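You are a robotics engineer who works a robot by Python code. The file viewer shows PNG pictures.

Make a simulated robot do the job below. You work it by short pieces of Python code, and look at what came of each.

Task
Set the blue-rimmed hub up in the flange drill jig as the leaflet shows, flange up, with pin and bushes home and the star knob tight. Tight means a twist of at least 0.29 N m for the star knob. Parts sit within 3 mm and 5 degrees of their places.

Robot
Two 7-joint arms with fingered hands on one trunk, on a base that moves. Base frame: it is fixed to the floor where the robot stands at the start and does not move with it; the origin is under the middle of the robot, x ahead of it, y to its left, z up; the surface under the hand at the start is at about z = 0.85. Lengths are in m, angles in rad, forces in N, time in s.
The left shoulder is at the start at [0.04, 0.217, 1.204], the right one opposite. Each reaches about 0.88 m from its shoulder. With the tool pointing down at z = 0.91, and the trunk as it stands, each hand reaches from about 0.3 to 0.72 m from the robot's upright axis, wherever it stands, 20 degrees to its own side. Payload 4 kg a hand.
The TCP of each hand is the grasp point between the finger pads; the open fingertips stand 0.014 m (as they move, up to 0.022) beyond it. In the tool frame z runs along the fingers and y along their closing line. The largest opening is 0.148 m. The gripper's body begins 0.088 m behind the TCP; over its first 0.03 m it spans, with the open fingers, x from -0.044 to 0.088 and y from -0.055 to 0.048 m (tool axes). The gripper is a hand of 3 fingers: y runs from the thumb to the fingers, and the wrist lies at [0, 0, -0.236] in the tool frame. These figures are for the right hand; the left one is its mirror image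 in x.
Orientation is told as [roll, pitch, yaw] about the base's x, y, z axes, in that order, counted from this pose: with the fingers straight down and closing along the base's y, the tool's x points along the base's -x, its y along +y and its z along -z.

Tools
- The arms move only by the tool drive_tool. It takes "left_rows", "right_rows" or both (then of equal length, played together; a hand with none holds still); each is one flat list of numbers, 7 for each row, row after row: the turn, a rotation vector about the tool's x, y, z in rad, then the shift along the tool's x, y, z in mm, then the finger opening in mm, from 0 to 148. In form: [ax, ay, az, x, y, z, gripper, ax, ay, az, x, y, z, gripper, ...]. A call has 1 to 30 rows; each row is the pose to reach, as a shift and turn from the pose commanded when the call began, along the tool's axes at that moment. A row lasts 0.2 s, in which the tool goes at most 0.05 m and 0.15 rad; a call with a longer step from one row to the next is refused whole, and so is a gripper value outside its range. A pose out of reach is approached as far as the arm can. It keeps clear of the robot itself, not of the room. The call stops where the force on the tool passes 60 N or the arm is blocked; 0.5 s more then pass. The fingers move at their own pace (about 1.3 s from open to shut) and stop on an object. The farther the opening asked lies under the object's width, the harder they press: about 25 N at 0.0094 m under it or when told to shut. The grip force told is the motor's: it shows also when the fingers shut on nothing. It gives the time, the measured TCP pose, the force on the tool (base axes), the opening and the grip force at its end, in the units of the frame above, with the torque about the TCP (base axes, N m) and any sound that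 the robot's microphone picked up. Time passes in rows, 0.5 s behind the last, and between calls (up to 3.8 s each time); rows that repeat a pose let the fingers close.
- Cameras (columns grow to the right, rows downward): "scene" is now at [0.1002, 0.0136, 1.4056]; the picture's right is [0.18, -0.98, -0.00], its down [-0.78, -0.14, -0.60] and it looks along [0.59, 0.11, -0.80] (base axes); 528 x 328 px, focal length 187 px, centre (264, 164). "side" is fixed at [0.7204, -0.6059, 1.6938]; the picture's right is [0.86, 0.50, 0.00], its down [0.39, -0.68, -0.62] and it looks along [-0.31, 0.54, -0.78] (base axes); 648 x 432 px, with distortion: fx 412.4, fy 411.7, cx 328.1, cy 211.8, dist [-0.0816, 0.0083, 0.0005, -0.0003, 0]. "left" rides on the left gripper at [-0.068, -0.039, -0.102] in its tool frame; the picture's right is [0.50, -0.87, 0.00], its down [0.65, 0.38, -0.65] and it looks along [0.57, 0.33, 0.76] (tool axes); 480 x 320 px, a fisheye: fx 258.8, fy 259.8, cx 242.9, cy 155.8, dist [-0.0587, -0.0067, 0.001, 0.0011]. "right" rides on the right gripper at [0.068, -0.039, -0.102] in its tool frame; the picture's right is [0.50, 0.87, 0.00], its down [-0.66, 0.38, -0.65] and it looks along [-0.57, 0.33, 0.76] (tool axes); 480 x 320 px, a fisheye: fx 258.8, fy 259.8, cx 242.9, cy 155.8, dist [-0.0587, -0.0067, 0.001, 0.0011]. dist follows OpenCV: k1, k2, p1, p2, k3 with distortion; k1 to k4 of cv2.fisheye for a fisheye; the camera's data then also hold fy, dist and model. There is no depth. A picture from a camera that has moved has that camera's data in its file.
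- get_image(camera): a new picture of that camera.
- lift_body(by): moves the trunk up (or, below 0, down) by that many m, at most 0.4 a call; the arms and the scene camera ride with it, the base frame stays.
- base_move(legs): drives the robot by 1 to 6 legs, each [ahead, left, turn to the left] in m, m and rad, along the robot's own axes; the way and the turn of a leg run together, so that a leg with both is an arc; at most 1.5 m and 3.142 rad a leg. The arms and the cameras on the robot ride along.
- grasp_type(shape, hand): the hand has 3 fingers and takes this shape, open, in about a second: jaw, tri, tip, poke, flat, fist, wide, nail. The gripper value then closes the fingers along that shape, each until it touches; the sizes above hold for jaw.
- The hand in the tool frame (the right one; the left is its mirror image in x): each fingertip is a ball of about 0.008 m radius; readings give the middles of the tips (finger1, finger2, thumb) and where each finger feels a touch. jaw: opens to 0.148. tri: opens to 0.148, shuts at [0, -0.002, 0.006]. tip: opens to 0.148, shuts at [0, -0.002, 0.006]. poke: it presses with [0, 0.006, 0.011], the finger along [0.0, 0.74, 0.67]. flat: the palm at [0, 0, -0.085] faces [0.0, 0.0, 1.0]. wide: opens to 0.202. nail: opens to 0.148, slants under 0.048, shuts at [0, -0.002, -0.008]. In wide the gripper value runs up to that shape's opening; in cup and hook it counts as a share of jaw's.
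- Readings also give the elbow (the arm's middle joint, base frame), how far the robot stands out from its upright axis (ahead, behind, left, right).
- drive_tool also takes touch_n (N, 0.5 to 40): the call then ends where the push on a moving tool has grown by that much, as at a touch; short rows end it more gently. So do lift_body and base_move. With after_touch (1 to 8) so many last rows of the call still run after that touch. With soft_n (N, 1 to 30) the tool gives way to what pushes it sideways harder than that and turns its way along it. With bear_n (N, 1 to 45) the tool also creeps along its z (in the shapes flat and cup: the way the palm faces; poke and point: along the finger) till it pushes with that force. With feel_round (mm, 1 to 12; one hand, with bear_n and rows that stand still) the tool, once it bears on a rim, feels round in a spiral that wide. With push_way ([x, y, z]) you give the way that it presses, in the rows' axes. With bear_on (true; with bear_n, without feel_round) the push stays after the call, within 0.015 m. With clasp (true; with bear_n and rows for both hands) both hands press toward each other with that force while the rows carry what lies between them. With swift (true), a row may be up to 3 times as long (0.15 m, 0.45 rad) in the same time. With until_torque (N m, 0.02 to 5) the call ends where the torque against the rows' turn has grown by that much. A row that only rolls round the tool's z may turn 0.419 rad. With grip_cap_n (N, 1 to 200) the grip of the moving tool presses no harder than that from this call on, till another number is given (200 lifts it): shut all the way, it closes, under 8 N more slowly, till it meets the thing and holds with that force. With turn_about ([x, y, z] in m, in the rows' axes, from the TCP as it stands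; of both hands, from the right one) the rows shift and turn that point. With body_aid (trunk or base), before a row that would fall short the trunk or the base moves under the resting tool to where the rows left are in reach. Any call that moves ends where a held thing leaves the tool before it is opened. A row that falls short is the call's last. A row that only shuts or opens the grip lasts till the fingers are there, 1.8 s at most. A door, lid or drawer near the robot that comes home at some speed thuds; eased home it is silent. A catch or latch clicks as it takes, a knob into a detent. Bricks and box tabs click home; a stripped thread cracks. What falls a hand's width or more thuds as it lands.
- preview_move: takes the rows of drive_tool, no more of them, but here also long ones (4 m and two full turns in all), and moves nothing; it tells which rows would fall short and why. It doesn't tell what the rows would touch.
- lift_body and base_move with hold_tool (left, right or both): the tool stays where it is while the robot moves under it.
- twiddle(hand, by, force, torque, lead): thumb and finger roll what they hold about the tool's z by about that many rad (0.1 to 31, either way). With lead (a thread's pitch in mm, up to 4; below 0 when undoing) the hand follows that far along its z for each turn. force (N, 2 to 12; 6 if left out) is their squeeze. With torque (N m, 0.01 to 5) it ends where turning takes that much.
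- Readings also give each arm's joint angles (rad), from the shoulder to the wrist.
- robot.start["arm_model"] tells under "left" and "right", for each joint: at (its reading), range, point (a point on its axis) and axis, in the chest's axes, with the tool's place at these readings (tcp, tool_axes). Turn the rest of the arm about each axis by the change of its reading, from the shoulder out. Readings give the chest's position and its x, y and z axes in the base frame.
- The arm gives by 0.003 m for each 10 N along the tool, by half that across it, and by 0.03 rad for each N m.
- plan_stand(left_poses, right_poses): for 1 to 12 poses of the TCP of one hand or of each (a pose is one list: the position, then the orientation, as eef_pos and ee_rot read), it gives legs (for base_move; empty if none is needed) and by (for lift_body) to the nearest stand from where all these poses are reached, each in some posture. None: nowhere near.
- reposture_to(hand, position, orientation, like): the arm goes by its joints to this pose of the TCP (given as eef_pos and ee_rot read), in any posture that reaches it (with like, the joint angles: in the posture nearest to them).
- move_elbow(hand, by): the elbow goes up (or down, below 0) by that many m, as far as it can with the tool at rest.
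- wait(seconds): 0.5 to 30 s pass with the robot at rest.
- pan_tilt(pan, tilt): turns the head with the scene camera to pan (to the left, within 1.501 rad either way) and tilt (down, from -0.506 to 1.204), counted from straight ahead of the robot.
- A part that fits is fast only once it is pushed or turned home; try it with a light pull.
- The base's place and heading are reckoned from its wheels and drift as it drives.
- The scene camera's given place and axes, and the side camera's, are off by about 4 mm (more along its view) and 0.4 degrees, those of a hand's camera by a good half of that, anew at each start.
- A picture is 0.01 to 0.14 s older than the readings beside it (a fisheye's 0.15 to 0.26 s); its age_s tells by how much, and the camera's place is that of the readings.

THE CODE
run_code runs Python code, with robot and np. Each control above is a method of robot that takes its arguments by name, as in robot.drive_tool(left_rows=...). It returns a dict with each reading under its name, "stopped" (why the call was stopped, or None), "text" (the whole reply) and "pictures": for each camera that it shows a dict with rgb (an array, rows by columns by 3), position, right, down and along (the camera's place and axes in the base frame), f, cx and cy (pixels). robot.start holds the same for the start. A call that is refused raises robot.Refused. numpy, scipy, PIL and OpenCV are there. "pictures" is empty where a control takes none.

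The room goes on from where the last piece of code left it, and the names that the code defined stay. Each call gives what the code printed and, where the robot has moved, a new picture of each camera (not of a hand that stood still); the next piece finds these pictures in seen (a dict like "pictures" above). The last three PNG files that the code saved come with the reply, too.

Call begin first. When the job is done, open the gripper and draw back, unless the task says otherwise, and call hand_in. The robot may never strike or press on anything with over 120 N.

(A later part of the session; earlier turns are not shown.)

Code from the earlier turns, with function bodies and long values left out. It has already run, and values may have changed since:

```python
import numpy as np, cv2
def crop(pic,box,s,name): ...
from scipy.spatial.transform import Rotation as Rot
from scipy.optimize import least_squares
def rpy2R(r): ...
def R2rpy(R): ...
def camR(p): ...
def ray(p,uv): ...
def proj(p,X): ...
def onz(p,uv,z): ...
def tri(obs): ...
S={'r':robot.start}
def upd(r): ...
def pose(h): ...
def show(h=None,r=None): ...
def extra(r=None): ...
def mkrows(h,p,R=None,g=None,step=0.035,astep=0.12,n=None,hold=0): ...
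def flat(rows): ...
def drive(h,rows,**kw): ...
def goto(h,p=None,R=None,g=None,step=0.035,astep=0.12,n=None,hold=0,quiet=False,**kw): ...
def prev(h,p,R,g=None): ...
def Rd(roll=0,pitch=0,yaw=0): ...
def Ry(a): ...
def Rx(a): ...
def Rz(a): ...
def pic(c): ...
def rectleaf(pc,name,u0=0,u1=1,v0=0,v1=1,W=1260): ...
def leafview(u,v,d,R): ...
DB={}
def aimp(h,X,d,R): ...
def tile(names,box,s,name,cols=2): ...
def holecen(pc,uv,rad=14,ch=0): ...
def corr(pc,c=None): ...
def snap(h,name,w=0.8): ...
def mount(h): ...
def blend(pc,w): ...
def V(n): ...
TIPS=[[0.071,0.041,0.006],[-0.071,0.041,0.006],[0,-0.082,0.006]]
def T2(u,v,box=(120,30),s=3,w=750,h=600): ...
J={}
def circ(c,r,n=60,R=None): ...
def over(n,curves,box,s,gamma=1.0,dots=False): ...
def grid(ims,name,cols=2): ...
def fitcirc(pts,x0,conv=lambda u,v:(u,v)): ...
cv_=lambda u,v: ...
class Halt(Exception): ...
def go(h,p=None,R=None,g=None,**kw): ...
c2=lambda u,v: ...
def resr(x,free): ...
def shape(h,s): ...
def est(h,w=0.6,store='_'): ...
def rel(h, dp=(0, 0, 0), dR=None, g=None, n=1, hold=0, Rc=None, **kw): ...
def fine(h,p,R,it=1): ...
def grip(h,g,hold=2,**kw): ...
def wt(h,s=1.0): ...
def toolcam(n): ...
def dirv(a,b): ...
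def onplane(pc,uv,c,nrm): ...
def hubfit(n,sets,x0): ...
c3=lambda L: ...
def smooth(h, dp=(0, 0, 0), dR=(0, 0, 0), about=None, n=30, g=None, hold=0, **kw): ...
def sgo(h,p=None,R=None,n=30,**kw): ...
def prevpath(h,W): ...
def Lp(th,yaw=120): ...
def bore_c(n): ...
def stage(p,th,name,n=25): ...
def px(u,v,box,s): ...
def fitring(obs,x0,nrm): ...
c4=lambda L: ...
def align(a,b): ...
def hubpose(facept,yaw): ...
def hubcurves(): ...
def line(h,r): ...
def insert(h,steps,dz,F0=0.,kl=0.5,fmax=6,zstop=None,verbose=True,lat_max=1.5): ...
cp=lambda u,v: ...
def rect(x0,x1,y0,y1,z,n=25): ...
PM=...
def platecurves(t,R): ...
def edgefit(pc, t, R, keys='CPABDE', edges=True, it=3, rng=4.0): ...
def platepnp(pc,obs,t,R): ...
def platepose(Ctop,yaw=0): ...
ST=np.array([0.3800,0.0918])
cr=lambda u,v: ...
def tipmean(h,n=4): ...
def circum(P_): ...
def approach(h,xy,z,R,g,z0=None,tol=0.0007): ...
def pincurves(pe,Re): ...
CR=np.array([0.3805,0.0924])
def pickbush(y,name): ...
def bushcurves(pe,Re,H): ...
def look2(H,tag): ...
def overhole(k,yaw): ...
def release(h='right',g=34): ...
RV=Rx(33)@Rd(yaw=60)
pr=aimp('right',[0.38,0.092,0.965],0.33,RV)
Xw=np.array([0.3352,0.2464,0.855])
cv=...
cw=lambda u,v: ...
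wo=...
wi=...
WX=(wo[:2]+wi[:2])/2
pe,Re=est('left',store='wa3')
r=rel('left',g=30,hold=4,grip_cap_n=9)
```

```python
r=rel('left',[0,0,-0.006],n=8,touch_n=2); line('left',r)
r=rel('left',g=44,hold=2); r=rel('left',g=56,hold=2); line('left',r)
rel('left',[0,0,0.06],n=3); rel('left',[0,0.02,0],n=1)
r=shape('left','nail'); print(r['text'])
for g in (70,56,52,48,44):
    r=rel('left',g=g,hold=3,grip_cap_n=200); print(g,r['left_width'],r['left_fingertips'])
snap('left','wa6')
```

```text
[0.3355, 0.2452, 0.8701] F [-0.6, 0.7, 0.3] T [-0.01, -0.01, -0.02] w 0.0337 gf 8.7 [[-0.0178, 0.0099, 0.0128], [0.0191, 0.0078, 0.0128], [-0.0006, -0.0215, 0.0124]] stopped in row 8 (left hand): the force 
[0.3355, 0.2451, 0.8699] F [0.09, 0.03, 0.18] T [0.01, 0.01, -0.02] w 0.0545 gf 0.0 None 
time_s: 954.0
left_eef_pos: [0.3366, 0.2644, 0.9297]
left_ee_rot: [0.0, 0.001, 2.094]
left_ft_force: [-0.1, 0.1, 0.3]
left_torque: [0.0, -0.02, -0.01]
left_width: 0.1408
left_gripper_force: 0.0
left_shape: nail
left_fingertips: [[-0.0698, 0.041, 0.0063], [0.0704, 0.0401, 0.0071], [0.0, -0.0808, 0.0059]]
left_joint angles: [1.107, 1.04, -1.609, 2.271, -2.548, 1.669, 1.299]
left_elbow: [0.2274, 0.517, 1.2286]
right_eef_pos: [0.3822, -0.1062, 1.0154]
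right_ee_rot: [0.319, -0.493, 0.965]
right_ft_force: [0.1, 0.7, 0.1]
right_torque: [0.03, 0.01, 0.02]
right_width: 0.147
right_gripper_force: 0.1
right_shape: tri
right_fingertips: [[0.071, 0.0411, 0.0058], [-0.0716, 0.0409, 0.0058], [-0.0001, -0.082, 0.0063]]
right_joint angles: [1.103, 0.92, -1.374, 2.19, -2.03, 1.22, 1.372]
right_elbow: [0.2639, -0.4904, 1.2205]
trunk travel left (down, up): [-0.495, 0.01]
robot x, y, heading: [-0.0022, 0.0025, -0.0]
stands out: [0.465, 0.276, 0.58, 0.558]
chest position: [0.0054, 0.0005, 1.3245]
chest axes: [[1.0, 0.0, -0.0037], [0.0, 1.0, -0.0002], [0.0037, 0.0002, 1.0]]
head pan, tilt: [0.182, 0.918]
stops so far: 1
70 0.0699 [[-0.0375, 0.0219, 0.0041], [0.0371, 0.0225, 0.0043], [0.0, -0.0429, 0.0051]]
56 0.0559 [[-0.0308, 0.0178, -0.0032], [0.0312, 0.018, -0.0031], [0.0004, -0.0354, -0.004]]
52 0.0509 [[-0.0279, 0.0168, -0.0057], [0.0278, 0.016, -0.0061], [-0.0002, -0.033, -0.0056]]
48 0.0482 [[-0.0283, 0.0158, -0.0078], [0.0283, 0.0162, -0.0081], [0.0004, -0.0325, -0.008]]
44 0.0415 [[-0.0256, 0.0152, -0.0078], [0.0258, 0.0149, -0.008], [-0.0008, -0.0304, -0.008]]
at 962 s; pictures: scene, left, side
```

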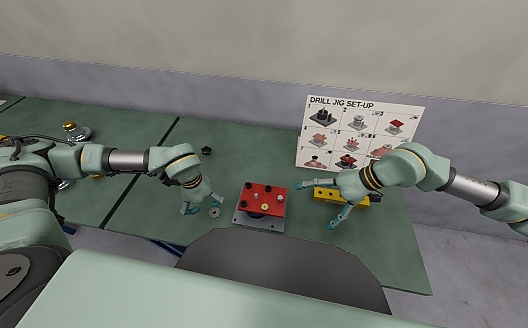

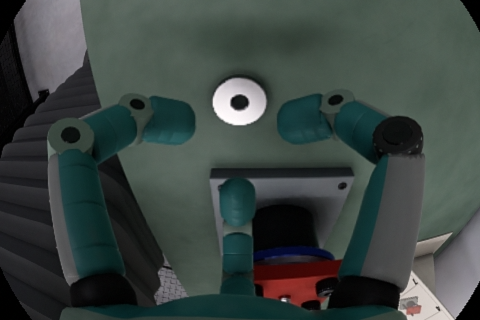

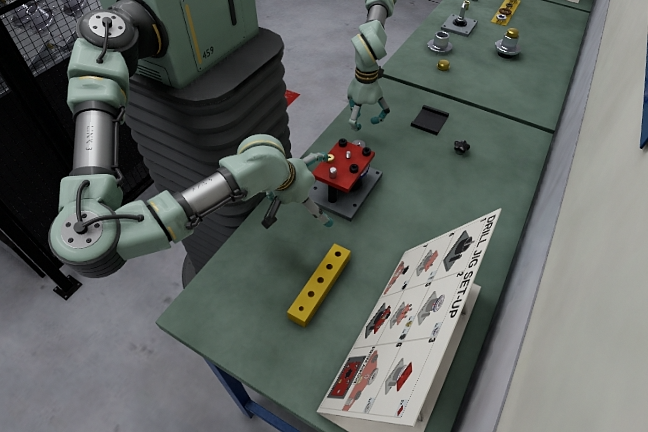

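```python
rel('left',g=50,hold=3); print(S['r']['left_width'],S['r']['left_fingertips'])
go('left',[0.336,0.246,0.90],Rd(yaw=120)); snap('left','wa7')
def blobcen(n,X,z,rad=30):
    pc=V(n); uv=proj(pc,[*X,z])[0]; c,pts=holecen(pc,uv,rad=int(rad),ch=1); Q=np.array([onz(pc,u,z)[:2] for u in pts]); 
    s=least_squares(lambda x:np.linalg.norm(Q-x[:2],axis=1)-x[2],[*Q.mean(0),0.007]); return s.x
for n in ('wa6','wa7','wa3','wa0','wa2'): print(n,blobcen(n,WX,0.858,14))
WX=(blobcen('wa6',WX,0.858,14)[:2]+blobcen('wa7',WX,0.858,14)[:2])/2
pe,Re=approach('left',WX,0.864,Rd(yaw=120),50,z0=0.885)
r=rel('left',[0,0,-0.016],n=16,touch_n=3); line('left',r); pe,Re=est('left',store='wa8'); print(pe,S['r']['left_mean force'],S['r'].get('left_touch'))
```

```text
0.0493 [[-0.0286, 0.0156, -0.0068], [0.0288, 0.017, -0.0067], [-0.0001, -0.033, -0.0078]]
wa6 [0.3373 0.2456 0.0073]
wa7 [0.3397 0.2465 0.0096]
wa3 [0.3352 0.2429 0.0075]
wa0 [0.3442 0.245  0.0149]
wa2 [0.3359 0.2375 0.0146]
approach err mm [0.2176 0.8429 0.0245] [-0.006  -0.0262 -0.0319]
[0.3396, 0.2464, 0.8503] F [-0.4, -0.2, 3.4] T [0.01, 0.03, -0.01] w 0.0501 gf 0.1 [[-0.0249, 0.0147, 0.0012], None, None] stopped in row 16 (left hand): the force
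[0.3397 0.2458 0.8509] [-0.22, 0.1, 2.18] [[-0.0262, 0.0125, 0.0015], [0.0246, 0.0136, 0.0022], None]
at 977 s; pictures: scene, left, side
```

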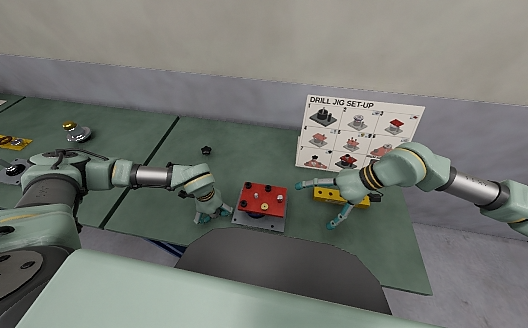

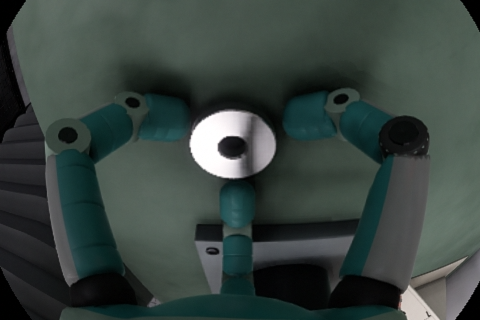

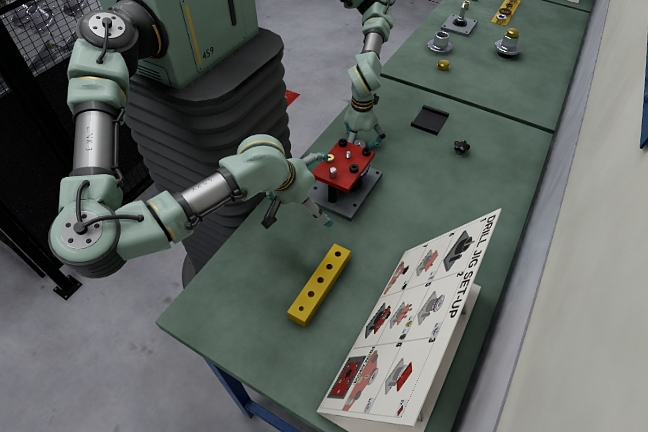

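```python
r=rel('left',g=0,hold=9,grip_cap_n=5,bear_n=3); line('left',r); extra(); print(r['left_fingertips']); snap('left','wa9')
r=rel('left',[0,0,0.010],n=5,hold=2); line('left',r); extra(); wt('left'); print(S['r'].get('left_touch'),S['r']['left_fingertips']); snap('left','wa10')
tile(['wa8','wa9','wa10'],(170,85,300,205),4,'a.png',3)
```

```text
[0.3386, 0.2458, 0.8495] F [-0.08, -0.49, 3.57] T [-0.04, -0.02, 0.03] w 0.0382 gf 5.1 [[-0.0186, 0.0108, -0.008], [0.0174, 0.0096, -0.0072], [0.0003, -0.0207, -0.0085]] 
  | left_mean force: [-0.08, -0.49, 3.57]
  | left_touch: [[-0.0186, 0.0108, -0.008], [0.0174, 0.0096, -0.0072], [0.0003, -0.0207, -0.0085]]
  | right_mean force: [-0.1, -0.08, 0.0]
  | left joints allow a turn about the tool's z of: [4.887, -1.92]
  | stops so far: 1
[[-0.0225, 0.0148, -0.0089], [0.0224, 0.0131, -0.0092], [-0.0006, -0.027, -0.0092]]
[0.3383, 0.2469, 0.8579] F [-0.15, -0.09, -1.0] T [-0.01, 0.0, 0.0] w 0.0375 gf 5.2 [[-0.0181, 0.0116, -0.0058], [0.0181, 0.0093, -0.0075], [-0.0003, -0.0212, -0.0068]] 
  | left_mean force: [-0.15, -0.09, -1.0]
  | left_touch: [[-0.0181, 0.0116, -0.0058], [0.0181, 0.0093, -0.0075], [-0.0003, -0.0212, -0.0068]]
  | right_mean force: [-0.15, 0.19, -0.08]
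  | left joints allow a turn about the tool's z of: [4.887, -1.92]
  | stops so far: 1
left p [0.3383, 0.247, 0.8578] meanF [-0.16, 0.07, -1.08] T [-0.02, 0.0, 0.01] w 0.0375 gf 4.8
[[-0.0182, 0.0109, -0.0071], [0.0175, 0.0104, -0.0071], [-0.0003, -0.0212, -0.0067]] [[-0.0229, 0.0137, -0.0082], [0.0227, 0.013, -0.0075], [-0.0005, -0.0271, -0.0081]]
at 985 s; pictures: scene, left, side, a.png
```

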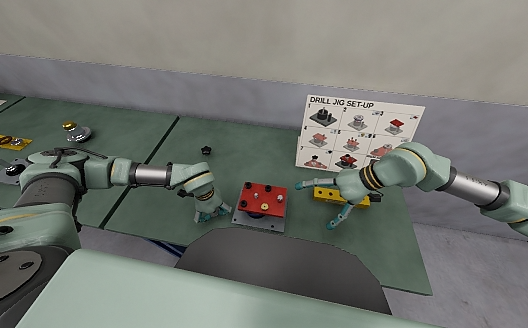

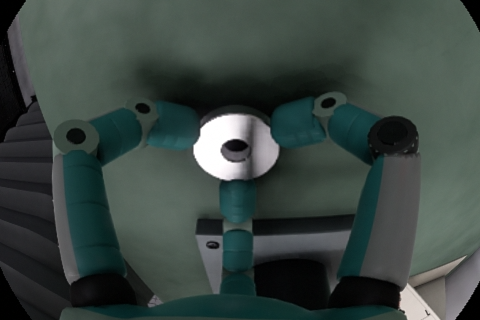

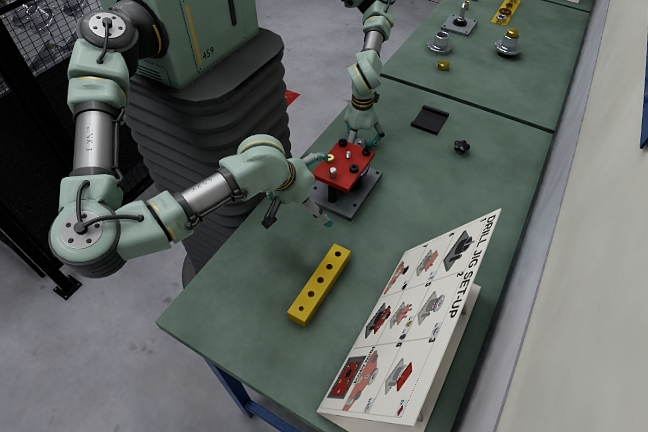

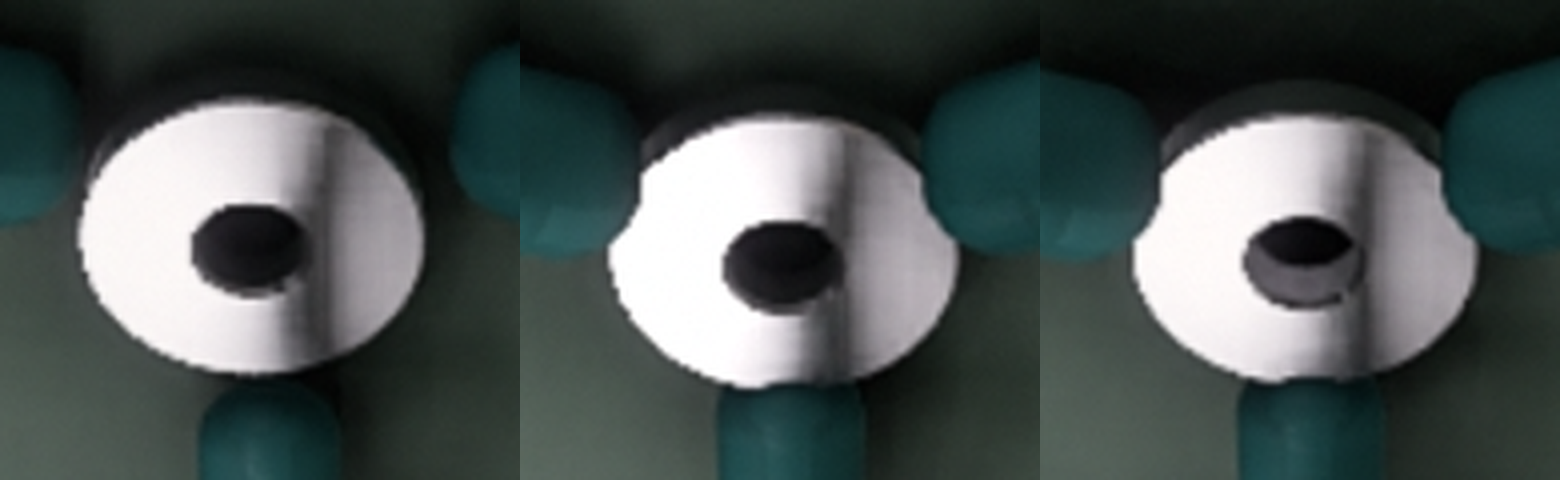

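```python
wt('left',3); snap('left','wa11',0)
smooth('left',[0,0,0.015],n=8); snap('left','wa12'); print(S['r'].get('left_touch'),S['r']['left_width'])
tile(['wa10','wa11','wa12'],(170,85,300,205),4,'a.png',3)
def diffshift(a,b,box):
    A=np.asarray(DB[a]['rgb'])[box[1]:box[3],box[0]:box[2]].mean(2); B=np.asarray(DB[b]['rgb'])[box[1]:box[3],box[0]:box[2]].mean(2)
    f=lambda M:np.array(np.nonzero(M>110)).mean(1); return f(B)-f(A)
print(diffshift('wa10','wa11',(190,108,285,186)),diffshift('wa11','wa12',(190,108,285,186)))
```

```text
left p [0.3383, 0.247, 0.8577] meanF [0.02, 0.09, -0.86] T [-0.02, 0.04, 0.03] w 0.0379 gf 5.2
[[-0.0174, 0.0107, -0.0065], [0.0179, 0.01, -0.006], [-0.0001, -0.0211, -0.007]] 0.0379
[-0.113   0.6657] [0.0002 0.1703]
at 991 s; pictures: scene, left, side, a.png
```

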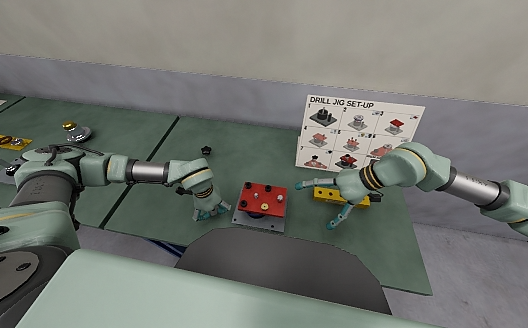

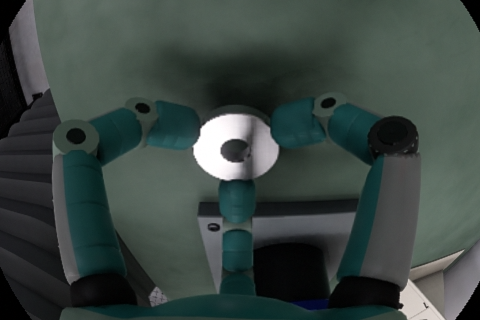

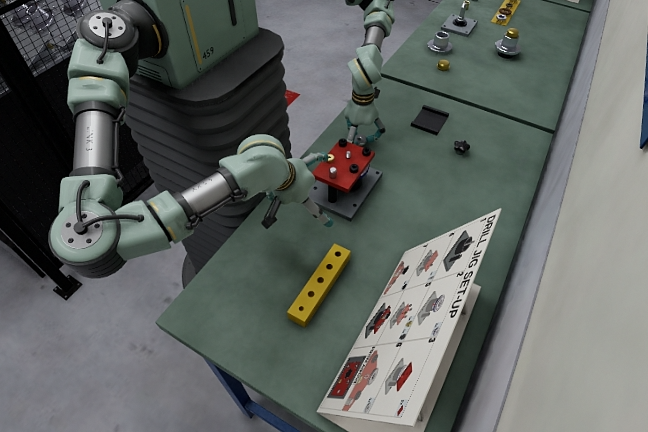

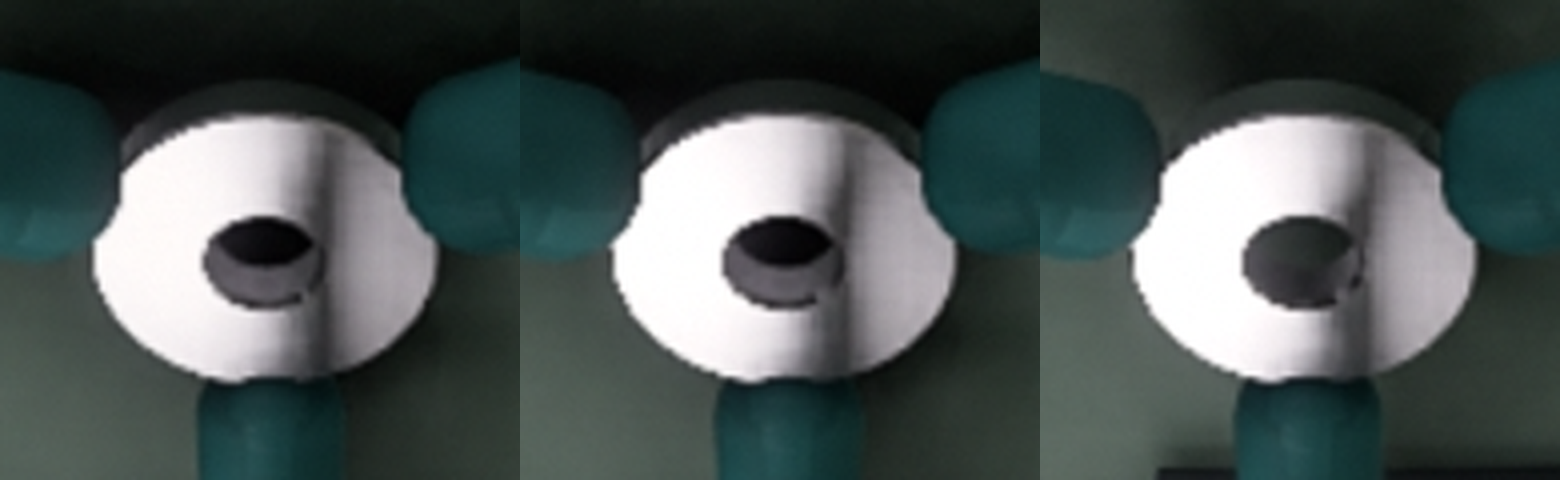

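```python
tc=toolcam('wa12'); cw2=lambda u,v:T2(u,v,(170,85),4,520,480)
Lo=[cw2(*q) for q in [(1132,258),(1478,258),(1305,114),(1250,378),(1360,378)]]; Li=[cw2(*q) for q in [(1243,263),(1365,263),(1304,215),(1304,309)]]
def f(x): return [np.linalg.norm(onz(tc,u,x[2])[:2]-x[:2])-0.0205 for u in Lo]+[np.linalg.norm(onz(tc,u,x[2])[:2]-x[:2])-x[3] for u in Li]
s=least_squares(f,[0,0,-0.008,0.007]); print(s.x,s.fun*1000)
tp,tt=tipmean('left',3); print(circum(tp),circum(tt)); wc=np.array([*circum(tt)[0],0])
smooth('left',[0.0,0.0,0.135],n=25); RW=Rd(yaw=60)
sgo('left',[*ST,1.005],RW,n=30); line('left',S['r'])
tgt=np.array([*ST,0.979])-RW@wc
pe,Re=est('left'); smooth('left',tgt-pe,Rot.from_matrix(RW@Re.T).as_rotvec(),n=12,touch_n=2)
for i in range(3):
    pe,Re=est('left',store='wb0'); e=tgt-pe
    if np.linalg.norm(e[:2])<0.0006: break
    if i<2: rel('left',e*0.7)
print(-e*1000); snap('right','wb1',0)
cv=[circ(pe+Re@(wc+[0,0,z]),r,24,Re) for z,r in [(-0.008,0.0205),(0,0.0205),(-0.008,0.007)]]+[circ(J['stud'],0.0045,12)]
grid([over('wb0',cv,(190,105,290,195),8,0.7),over('wb1',cv,(205,135,280,202),11,0.7)],'a.png',2)
```

```text
[-0.0017 -0.001  -0.0108  0.0072] [-0.0898 -0.0152  0.0336  0.115  -0.0449  0.0155 -0.0039  0.0123 -0.0239]
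(array([-0.0003, -0.0004]), np.float64(0.026679035796622196)) (array([-0.0005, -0.    ]), np.float64(0.020840734761627244))
[0.3806, 0.0915, 1.0053] F [-0.3, -0.8, -0.9] T [-0.01, 0.0, 0.02] w 0.0371 gf 5.2 [[-0.0183, 0.0111, -0.0062], [0.0181, 0.0099, -0.0068], [0.0001, -0.0213, -0.0077]] 
[ 0.0924  0.1408 -0.6354]
at 1010 s; pictures: scene, left, side, a.png
```

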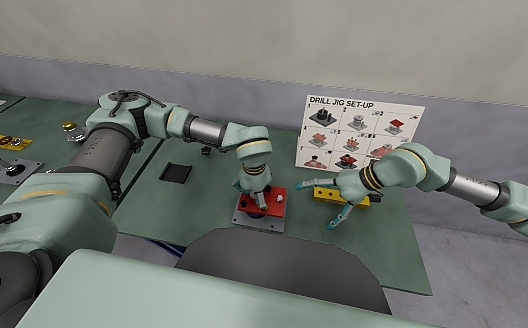

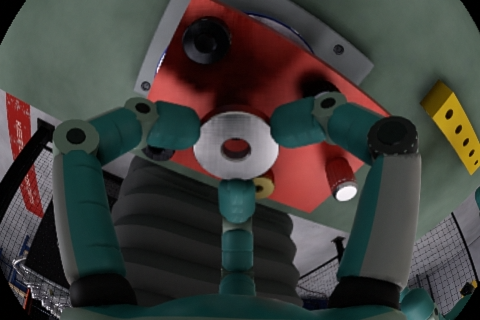

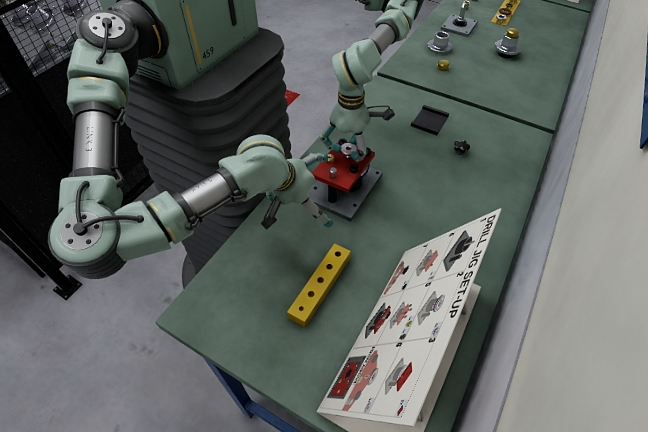

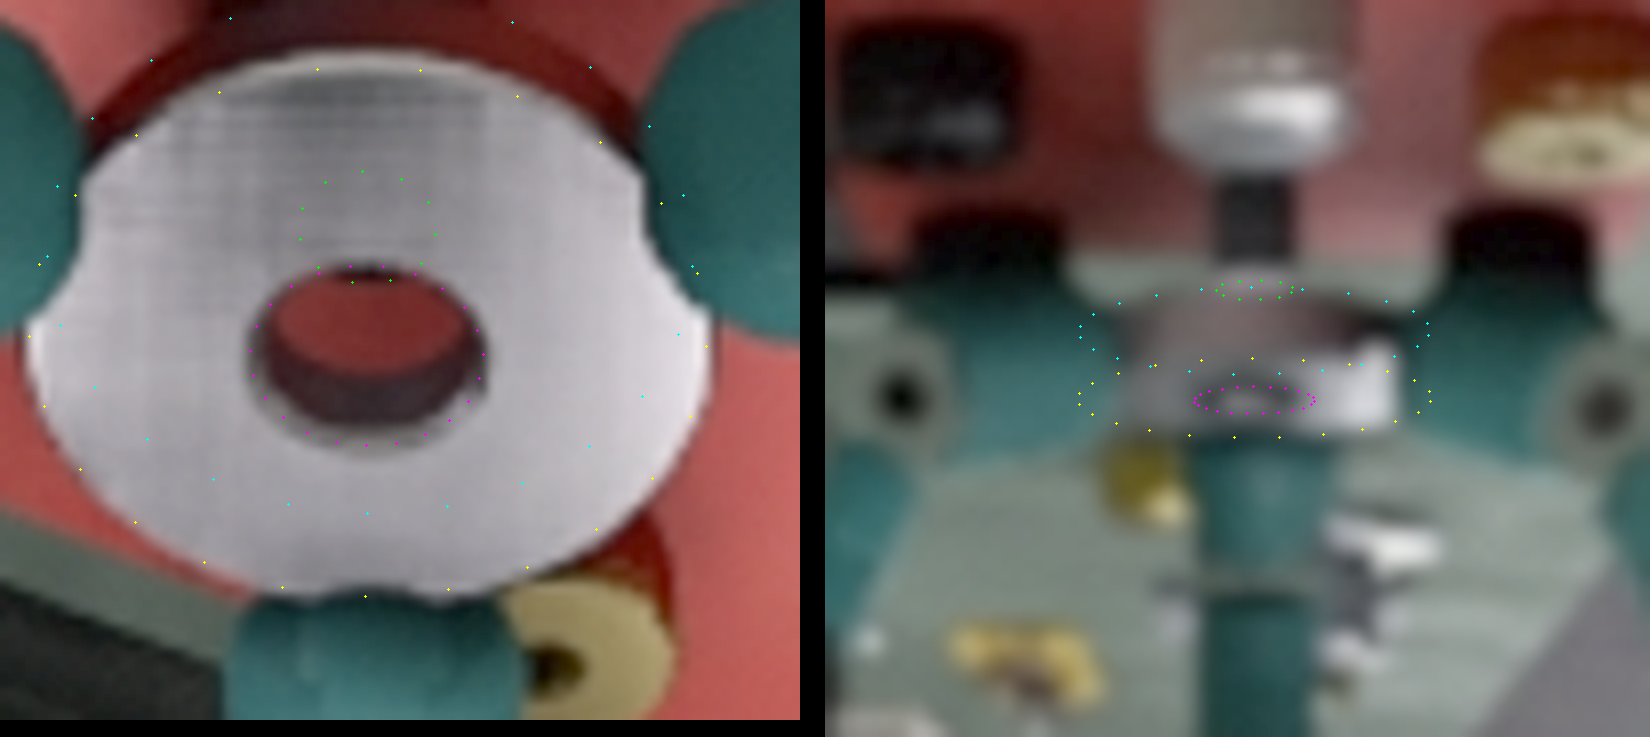

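```python
wt('left',0.5)
print(insert('left',20,0.0013,F0=-0.9,kl=0.5,fmax=1.8,zstop=0.953))
pe,Re=est('left',store='wb2'); snap('right','wb3',0); print(pe)
grid([over('wb2',[],(170,85,310,205),6,0.7),over('wb3',[],(205,125,280,192),11,0.7)],'a.png',2)
```

```text
left p [0.3799, 0.0914, 0.9775] meanF [0.04, 0.34, -0.53] T [0.01, -0.03, -0.01] w 0.0371 gf 5.0
[0.3801, 0.0923, 0.9765] F [0.21, -0.14, -0.88] T [0.01, 0.02, 0.02] w 0.0371 gf 5.2 [[-0.0179, 0.012, -0.0062], [0.0178, 0.0103, -0.0056], [0.0004, -0.0216, -0.0062]] 
[0.3799, 0.0913, 0.9767] F [0.27, 0.06, -0.85] T [-0.02, 0.02, 0.01] w 0.0371 gf 4.7 [[-0.0179, 0.0108, -0.0059], [0.0177, 0.0097, -0.0067], [0.0006, -0.0211, -0.0052]] 
[0.379, 0.092, 0.9746] F [0.3, 0.17, -0.68] T [0.04, -0.01, -0.05] w 0.0371 gf 5.1 [[-0.0182, 0.0108, -0.006], [0.0183, 0.01, -0.006], [-0.0002, -0.0203, -0.0062]] 
[0.3785, 0.0917, 0.9732] F [0.01, -0.32, -0.77] T [0.02, 0.0, 0.01] w 0.0371 gf 4.8 [[-0.018, 0.011, -0.0062], [0.0192, 0.009, -0.0061], [0.0002, -0.021, -0.0062]] 
[0.3785, 0.092, 0.9727] F [-0.49, -0.62, -0.68] T [0.0, 0.03, -0.04] w 0.0371 gf 4.9 [[-0.0179, 0.0109, -0.0064], [0.0179, 0.0102, -0.0059], [0.0008, -0.0205, -0.0063]] 
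[0.3793, 0.0917, 0.97] F [-0.11, 0.17, -1.14] T [0.03, -0.05, -0.02] w 0.0371 gf 4.8 [[-0.0182, 0.0107, -0.0058], [0.0179, 0.0098, -0.0063], [-0.0002, -0.0209, -0.0067]] 
[0.3796, 0.0921, 0.9685] F [0.33, -0.03, -0.21] T [-0.01, 0.02, -0.02] w 0.037 gf 4.4 [[-0.018, 0.0115, -0.0063], [0.0175, 0.0098, -0.0052], [0.0004, -0.0206, -0.0062]] 
[0.3785, 0.0906, 0.9676] F [0.27, 0.15, -0.45] T [0.0, -0.02, -0.01] w 0.0226 gf 0.0 None stopped in row 5 (left hand): the held t
stopped
[0.3788 0.091  0.9687]
at 1020 s; pictures: scene, left, side, a.png
```

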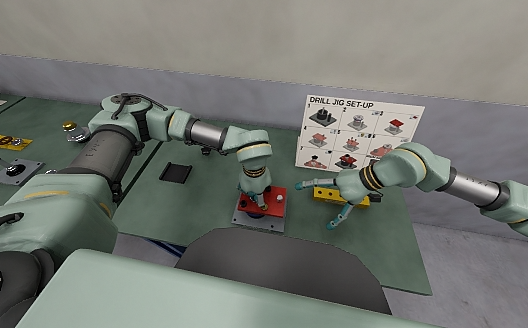

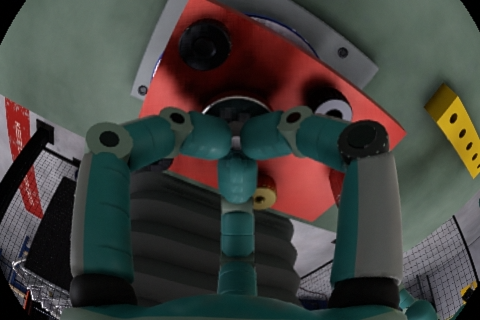

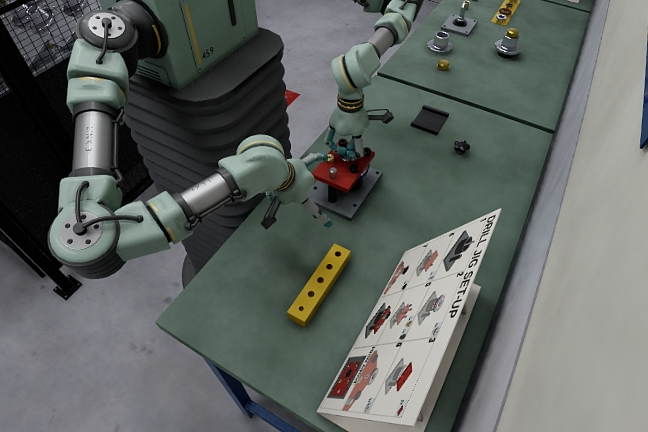

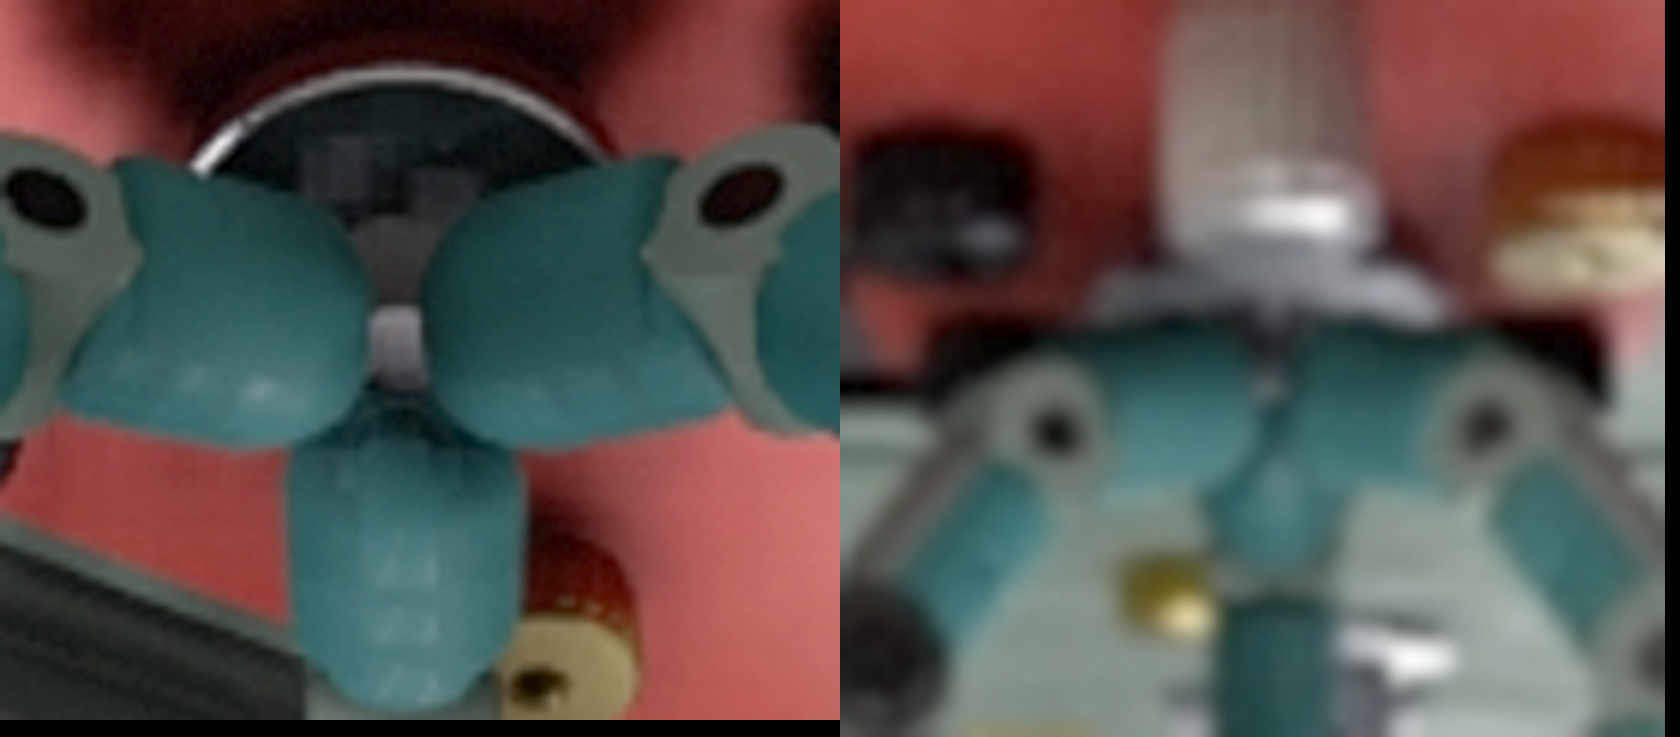

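```python
print(S['r']['text'][-300:])
r=rel('left',g=30,hold=2,grip_cap_n=200); line('left',r); r=rel('left',[0,0,0.06],n=5,touch_n=3); line('left',r)
shape('left','tri')
R=Rz(-40)@Lp(18); go('left',aimp('left',[0.38,0.092,0.962],0.22,R),R); snap('left','wb4'); snap('right','wb5',0)
cv=[circ([*ST,z],r,28) for z,r in [(0.955,0.0205),(0.963,0.0205),(0.973,0.0045)]]
grid([over('wb4',cv,(195,115,285,195),9,0.7),over('wb5',cv,(205,120,280,186),11,0.7)],'a.png',2)
```

```text
5]
trunk travel left (down, up): [-0.495, 0.011]
robot x, y, heading: [-0.0022, 0.0025, -0.0]
stands out: [0.475, 0.276, 0.431, 0.559]
chest position: [0.004, -0.0009, 1.3247]
chest axes: [[1.0, 0.0, -0.0039], [0.0, 1.0, 0.0009], [0.0039, -0.0009, 1.0]]
head pan, tilt: [0.182, 0.918]
stops so far: 1
[0.38, 0.0926, 0.9669] F [-0.21, -0.07, 0.37] T [0.0, 0.05, 0.0] w 0.0288 gf 0.1 None 
[0.378, 0.0908, 1.0296] F [0.6, 0.1, -0.1] T [0.0, 0.03, -0.01] w 0.0288 gf 0.1 None
at 1028 s; pictures: scene, left, side, a.png
```

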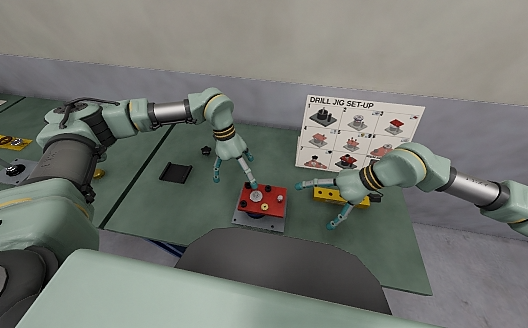

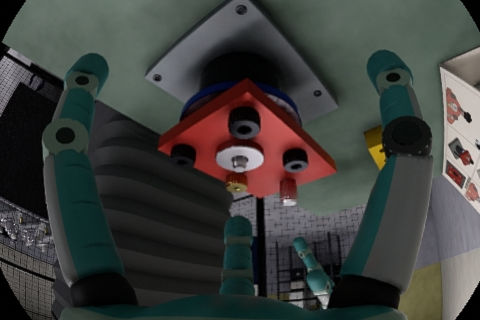

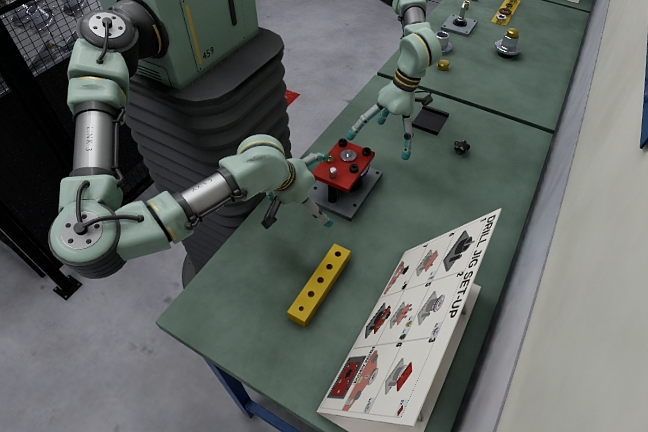

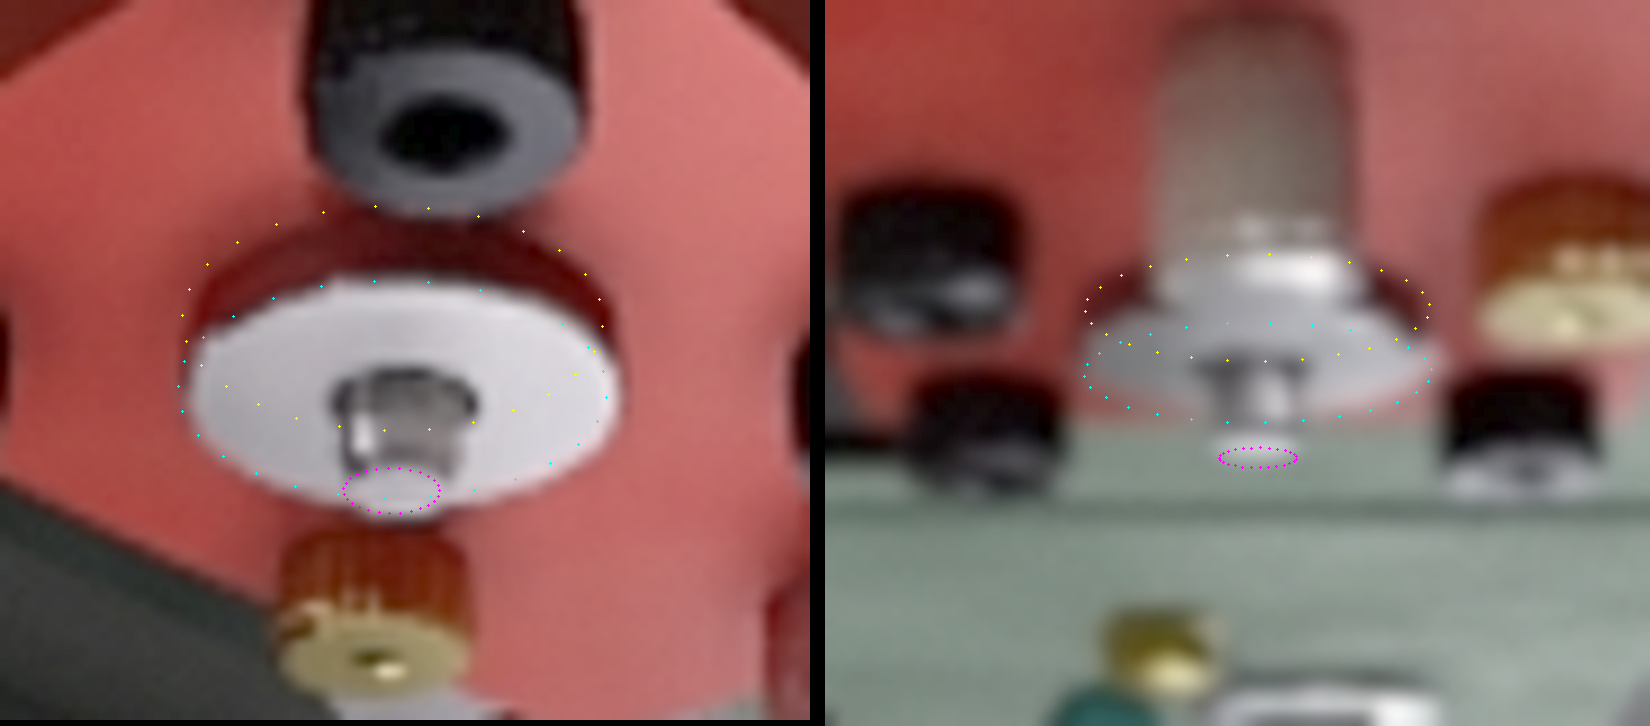

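```python
go('right',[0.42,-0.20,1.19],Rd(yaw=60)); go('left',[0.52,0.32,1.17],Rd(yaw=120))
r=upd(robot.lift_body(by=-0.12)); show(); extra()
Xk=np.array([0.612,0.377,0.875])
for i,(R,d) in enumerate([(Rd(yaw=120),0.19),(Rd(yaw=200),0.19),(Ry(-25)@Rd(yaw=210),0.25),(Ry(12)@Rd(yaw=210),0.20)]):
    p=aimp('left',Xk,d,R); print(p,[(p+R@np.array(t)).round(3) for t in TIPS])
    assert min((p+R@np.array(t))[2] for t in TIPS)>0.89
    go('left',p,R); snap('left','kn%d'%i)
grid([over('kn%d'%i,[],(190,110,290,200),7,0.5) for i in range(4)],'a.png',2)
```

```text
left p [0.5204, 0.3208, 1.0498] rpy [0.002, -0.003, 2.091] F [-0.3, 0.1, -0.4] T [-0.01, 0.0, -0.03] w 0.1474 gf 0.0 q [1.772, 0.89, -1.611, 1.611, -2.143, 2.07, 0.548]
right p [0.4206, -0.1999, 1.0706] rpy [-0.002, -0.005, 1.046] F [0.2, -0.2, 0.9] T [0.03, 0.01, 0.01] w 0.147 gf 0.0 q [1.831, 0.798, -1.559, 2.068, -2.0, 2.032, 1.131]
  | stops so far: 1
[0.6124 0.4238 0.9174] [array([0.612, 0.342, 0.911]), array([0.541, 0.465, 0.911]), array([0.683, 0.465, 0.911])]
[0.566  0.3855 0.9174] [array([0.647, 0.371, 0.911]), array([0.513, 0.323, 0.911]), array([0.538, 0.463, 0.911])]
[0.4966 0.3774 0.9183] [array([0.573, 0.377, 0.948]), array([0.462, 0.306, 0.896]), array([0.462, 0.448, 0.896])]
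[0.5702 0.3774 0.935 ] [array([0.649, 0.377, 0.912]), array([0.529, 0.306, 0.938]), array([0.529, 0.448, 0.938])]
at 1046 s; pictures: scene, right, left, side, a.png
```

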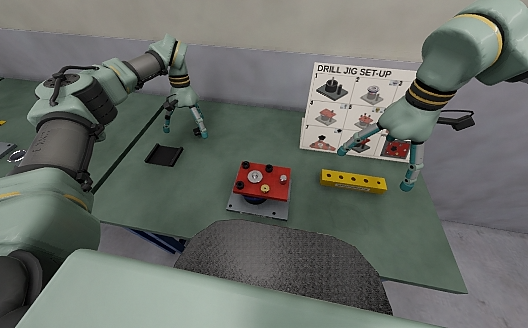

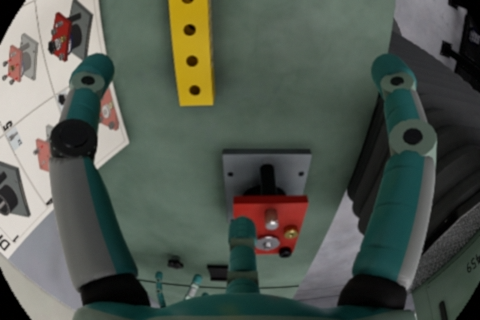

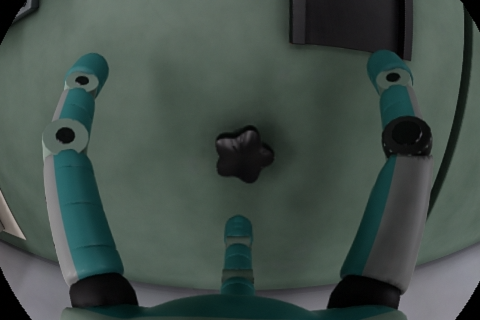

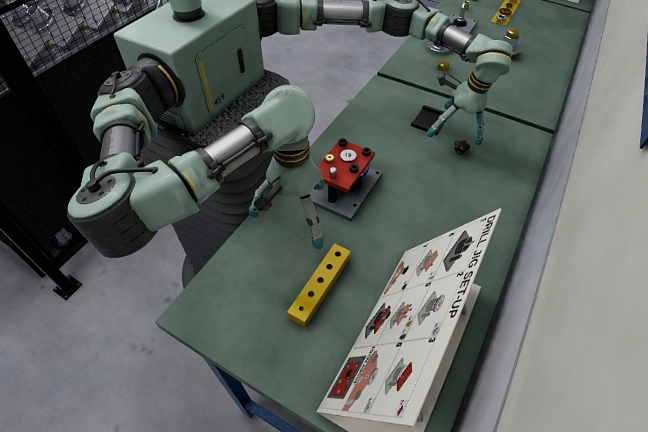

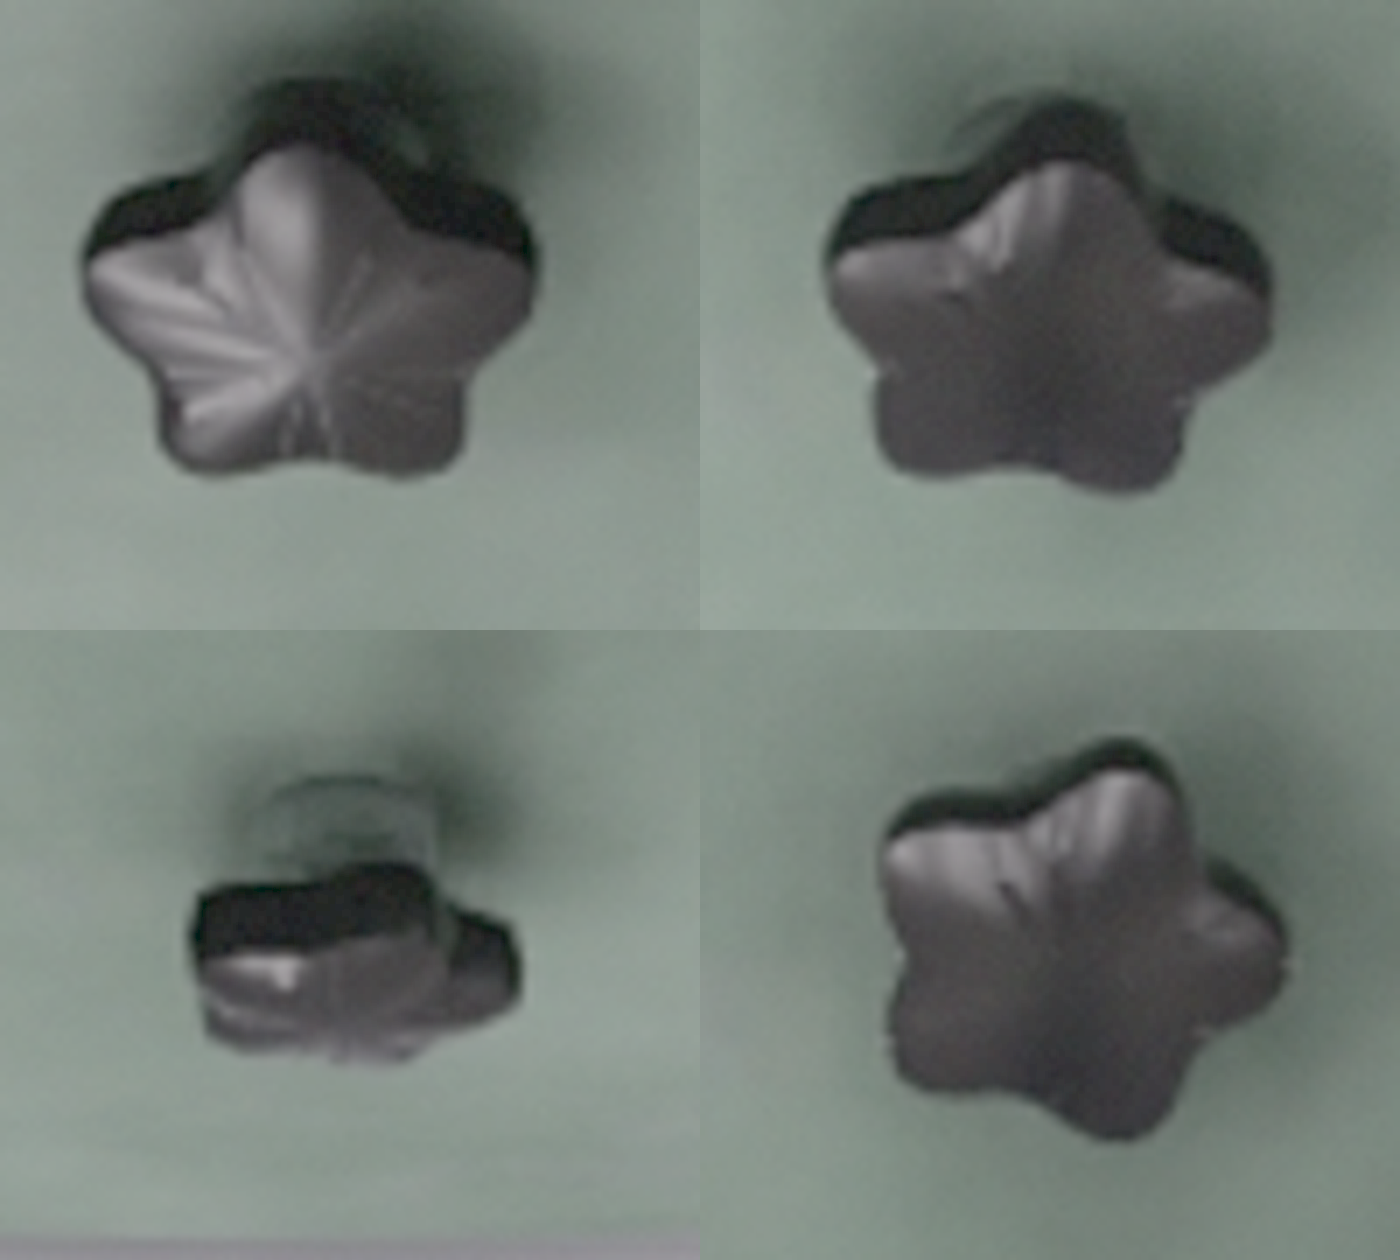

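```python
ck=lambda u,v:T2(u,v,(190,110),7,700,630)
KP={'kn0':[(305,143),(215,228),(92,268),(150,360),(190,470),(310,460),(435,470),(470,375),(535,270),(410,232),(245,175),(370,180)],
'kn1':[(1055,160),(965,228),(835,268),(880,370),(905,470),(1030,467),(1150,488),(1195,400),(1272,310),(1165,255),(1120,185)],
'kn3':[(1125,768),(1020,825),(888,850),(903,950),(905,1078),(1025,1098),(1125,1141),(1200,1040),(1287,965),(1200,895),(1175,805)]}
def starf(x,th): return x[3]+x[4]*np.cos(5*(th-x[5]))
def f(x):
    r=[]
    for n,L in KP.items():
        for uv in L:
            q=onz(V(n),ck(*uv),x[2])[:2]-x[:2]; r.append(np.linalg.norm(q)-starf(x,np.arctan2(q[1],q[0])))
    return r
s=least_squares(f,[0.612,0.377,0.878,0.02,0.003,np.radians(90)],x_scale=[.001]*5+[.05]); KN=s.x; print(KN,np.degrees(KN[5]),np.abs(s.fun).max()*1000)
def star(x,z,R=None,c=None):
    th=np.linspace(0,2*np.pi,70); r=starf(x,th); L=np.stack([r*np.cos(th),r*np.sin(th),0*th],1); return L+[x[0],x[1],z]
cv=[star(KN,KN[2]),star(KN,KN[2]-0.011),circ([*KN[:2],0.850],0.013,30)]
grid([over('kn%d'%i,cv,(190,110,290,200),7,0.5) for i in range(4)],'a.png',2)
```

```text
[0.6112 0.3796 0.8816 0.0207 0.0033 1.5817] 90.62462102903449 1.1480275569964968
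at 1046 s; pictures: a.png
```

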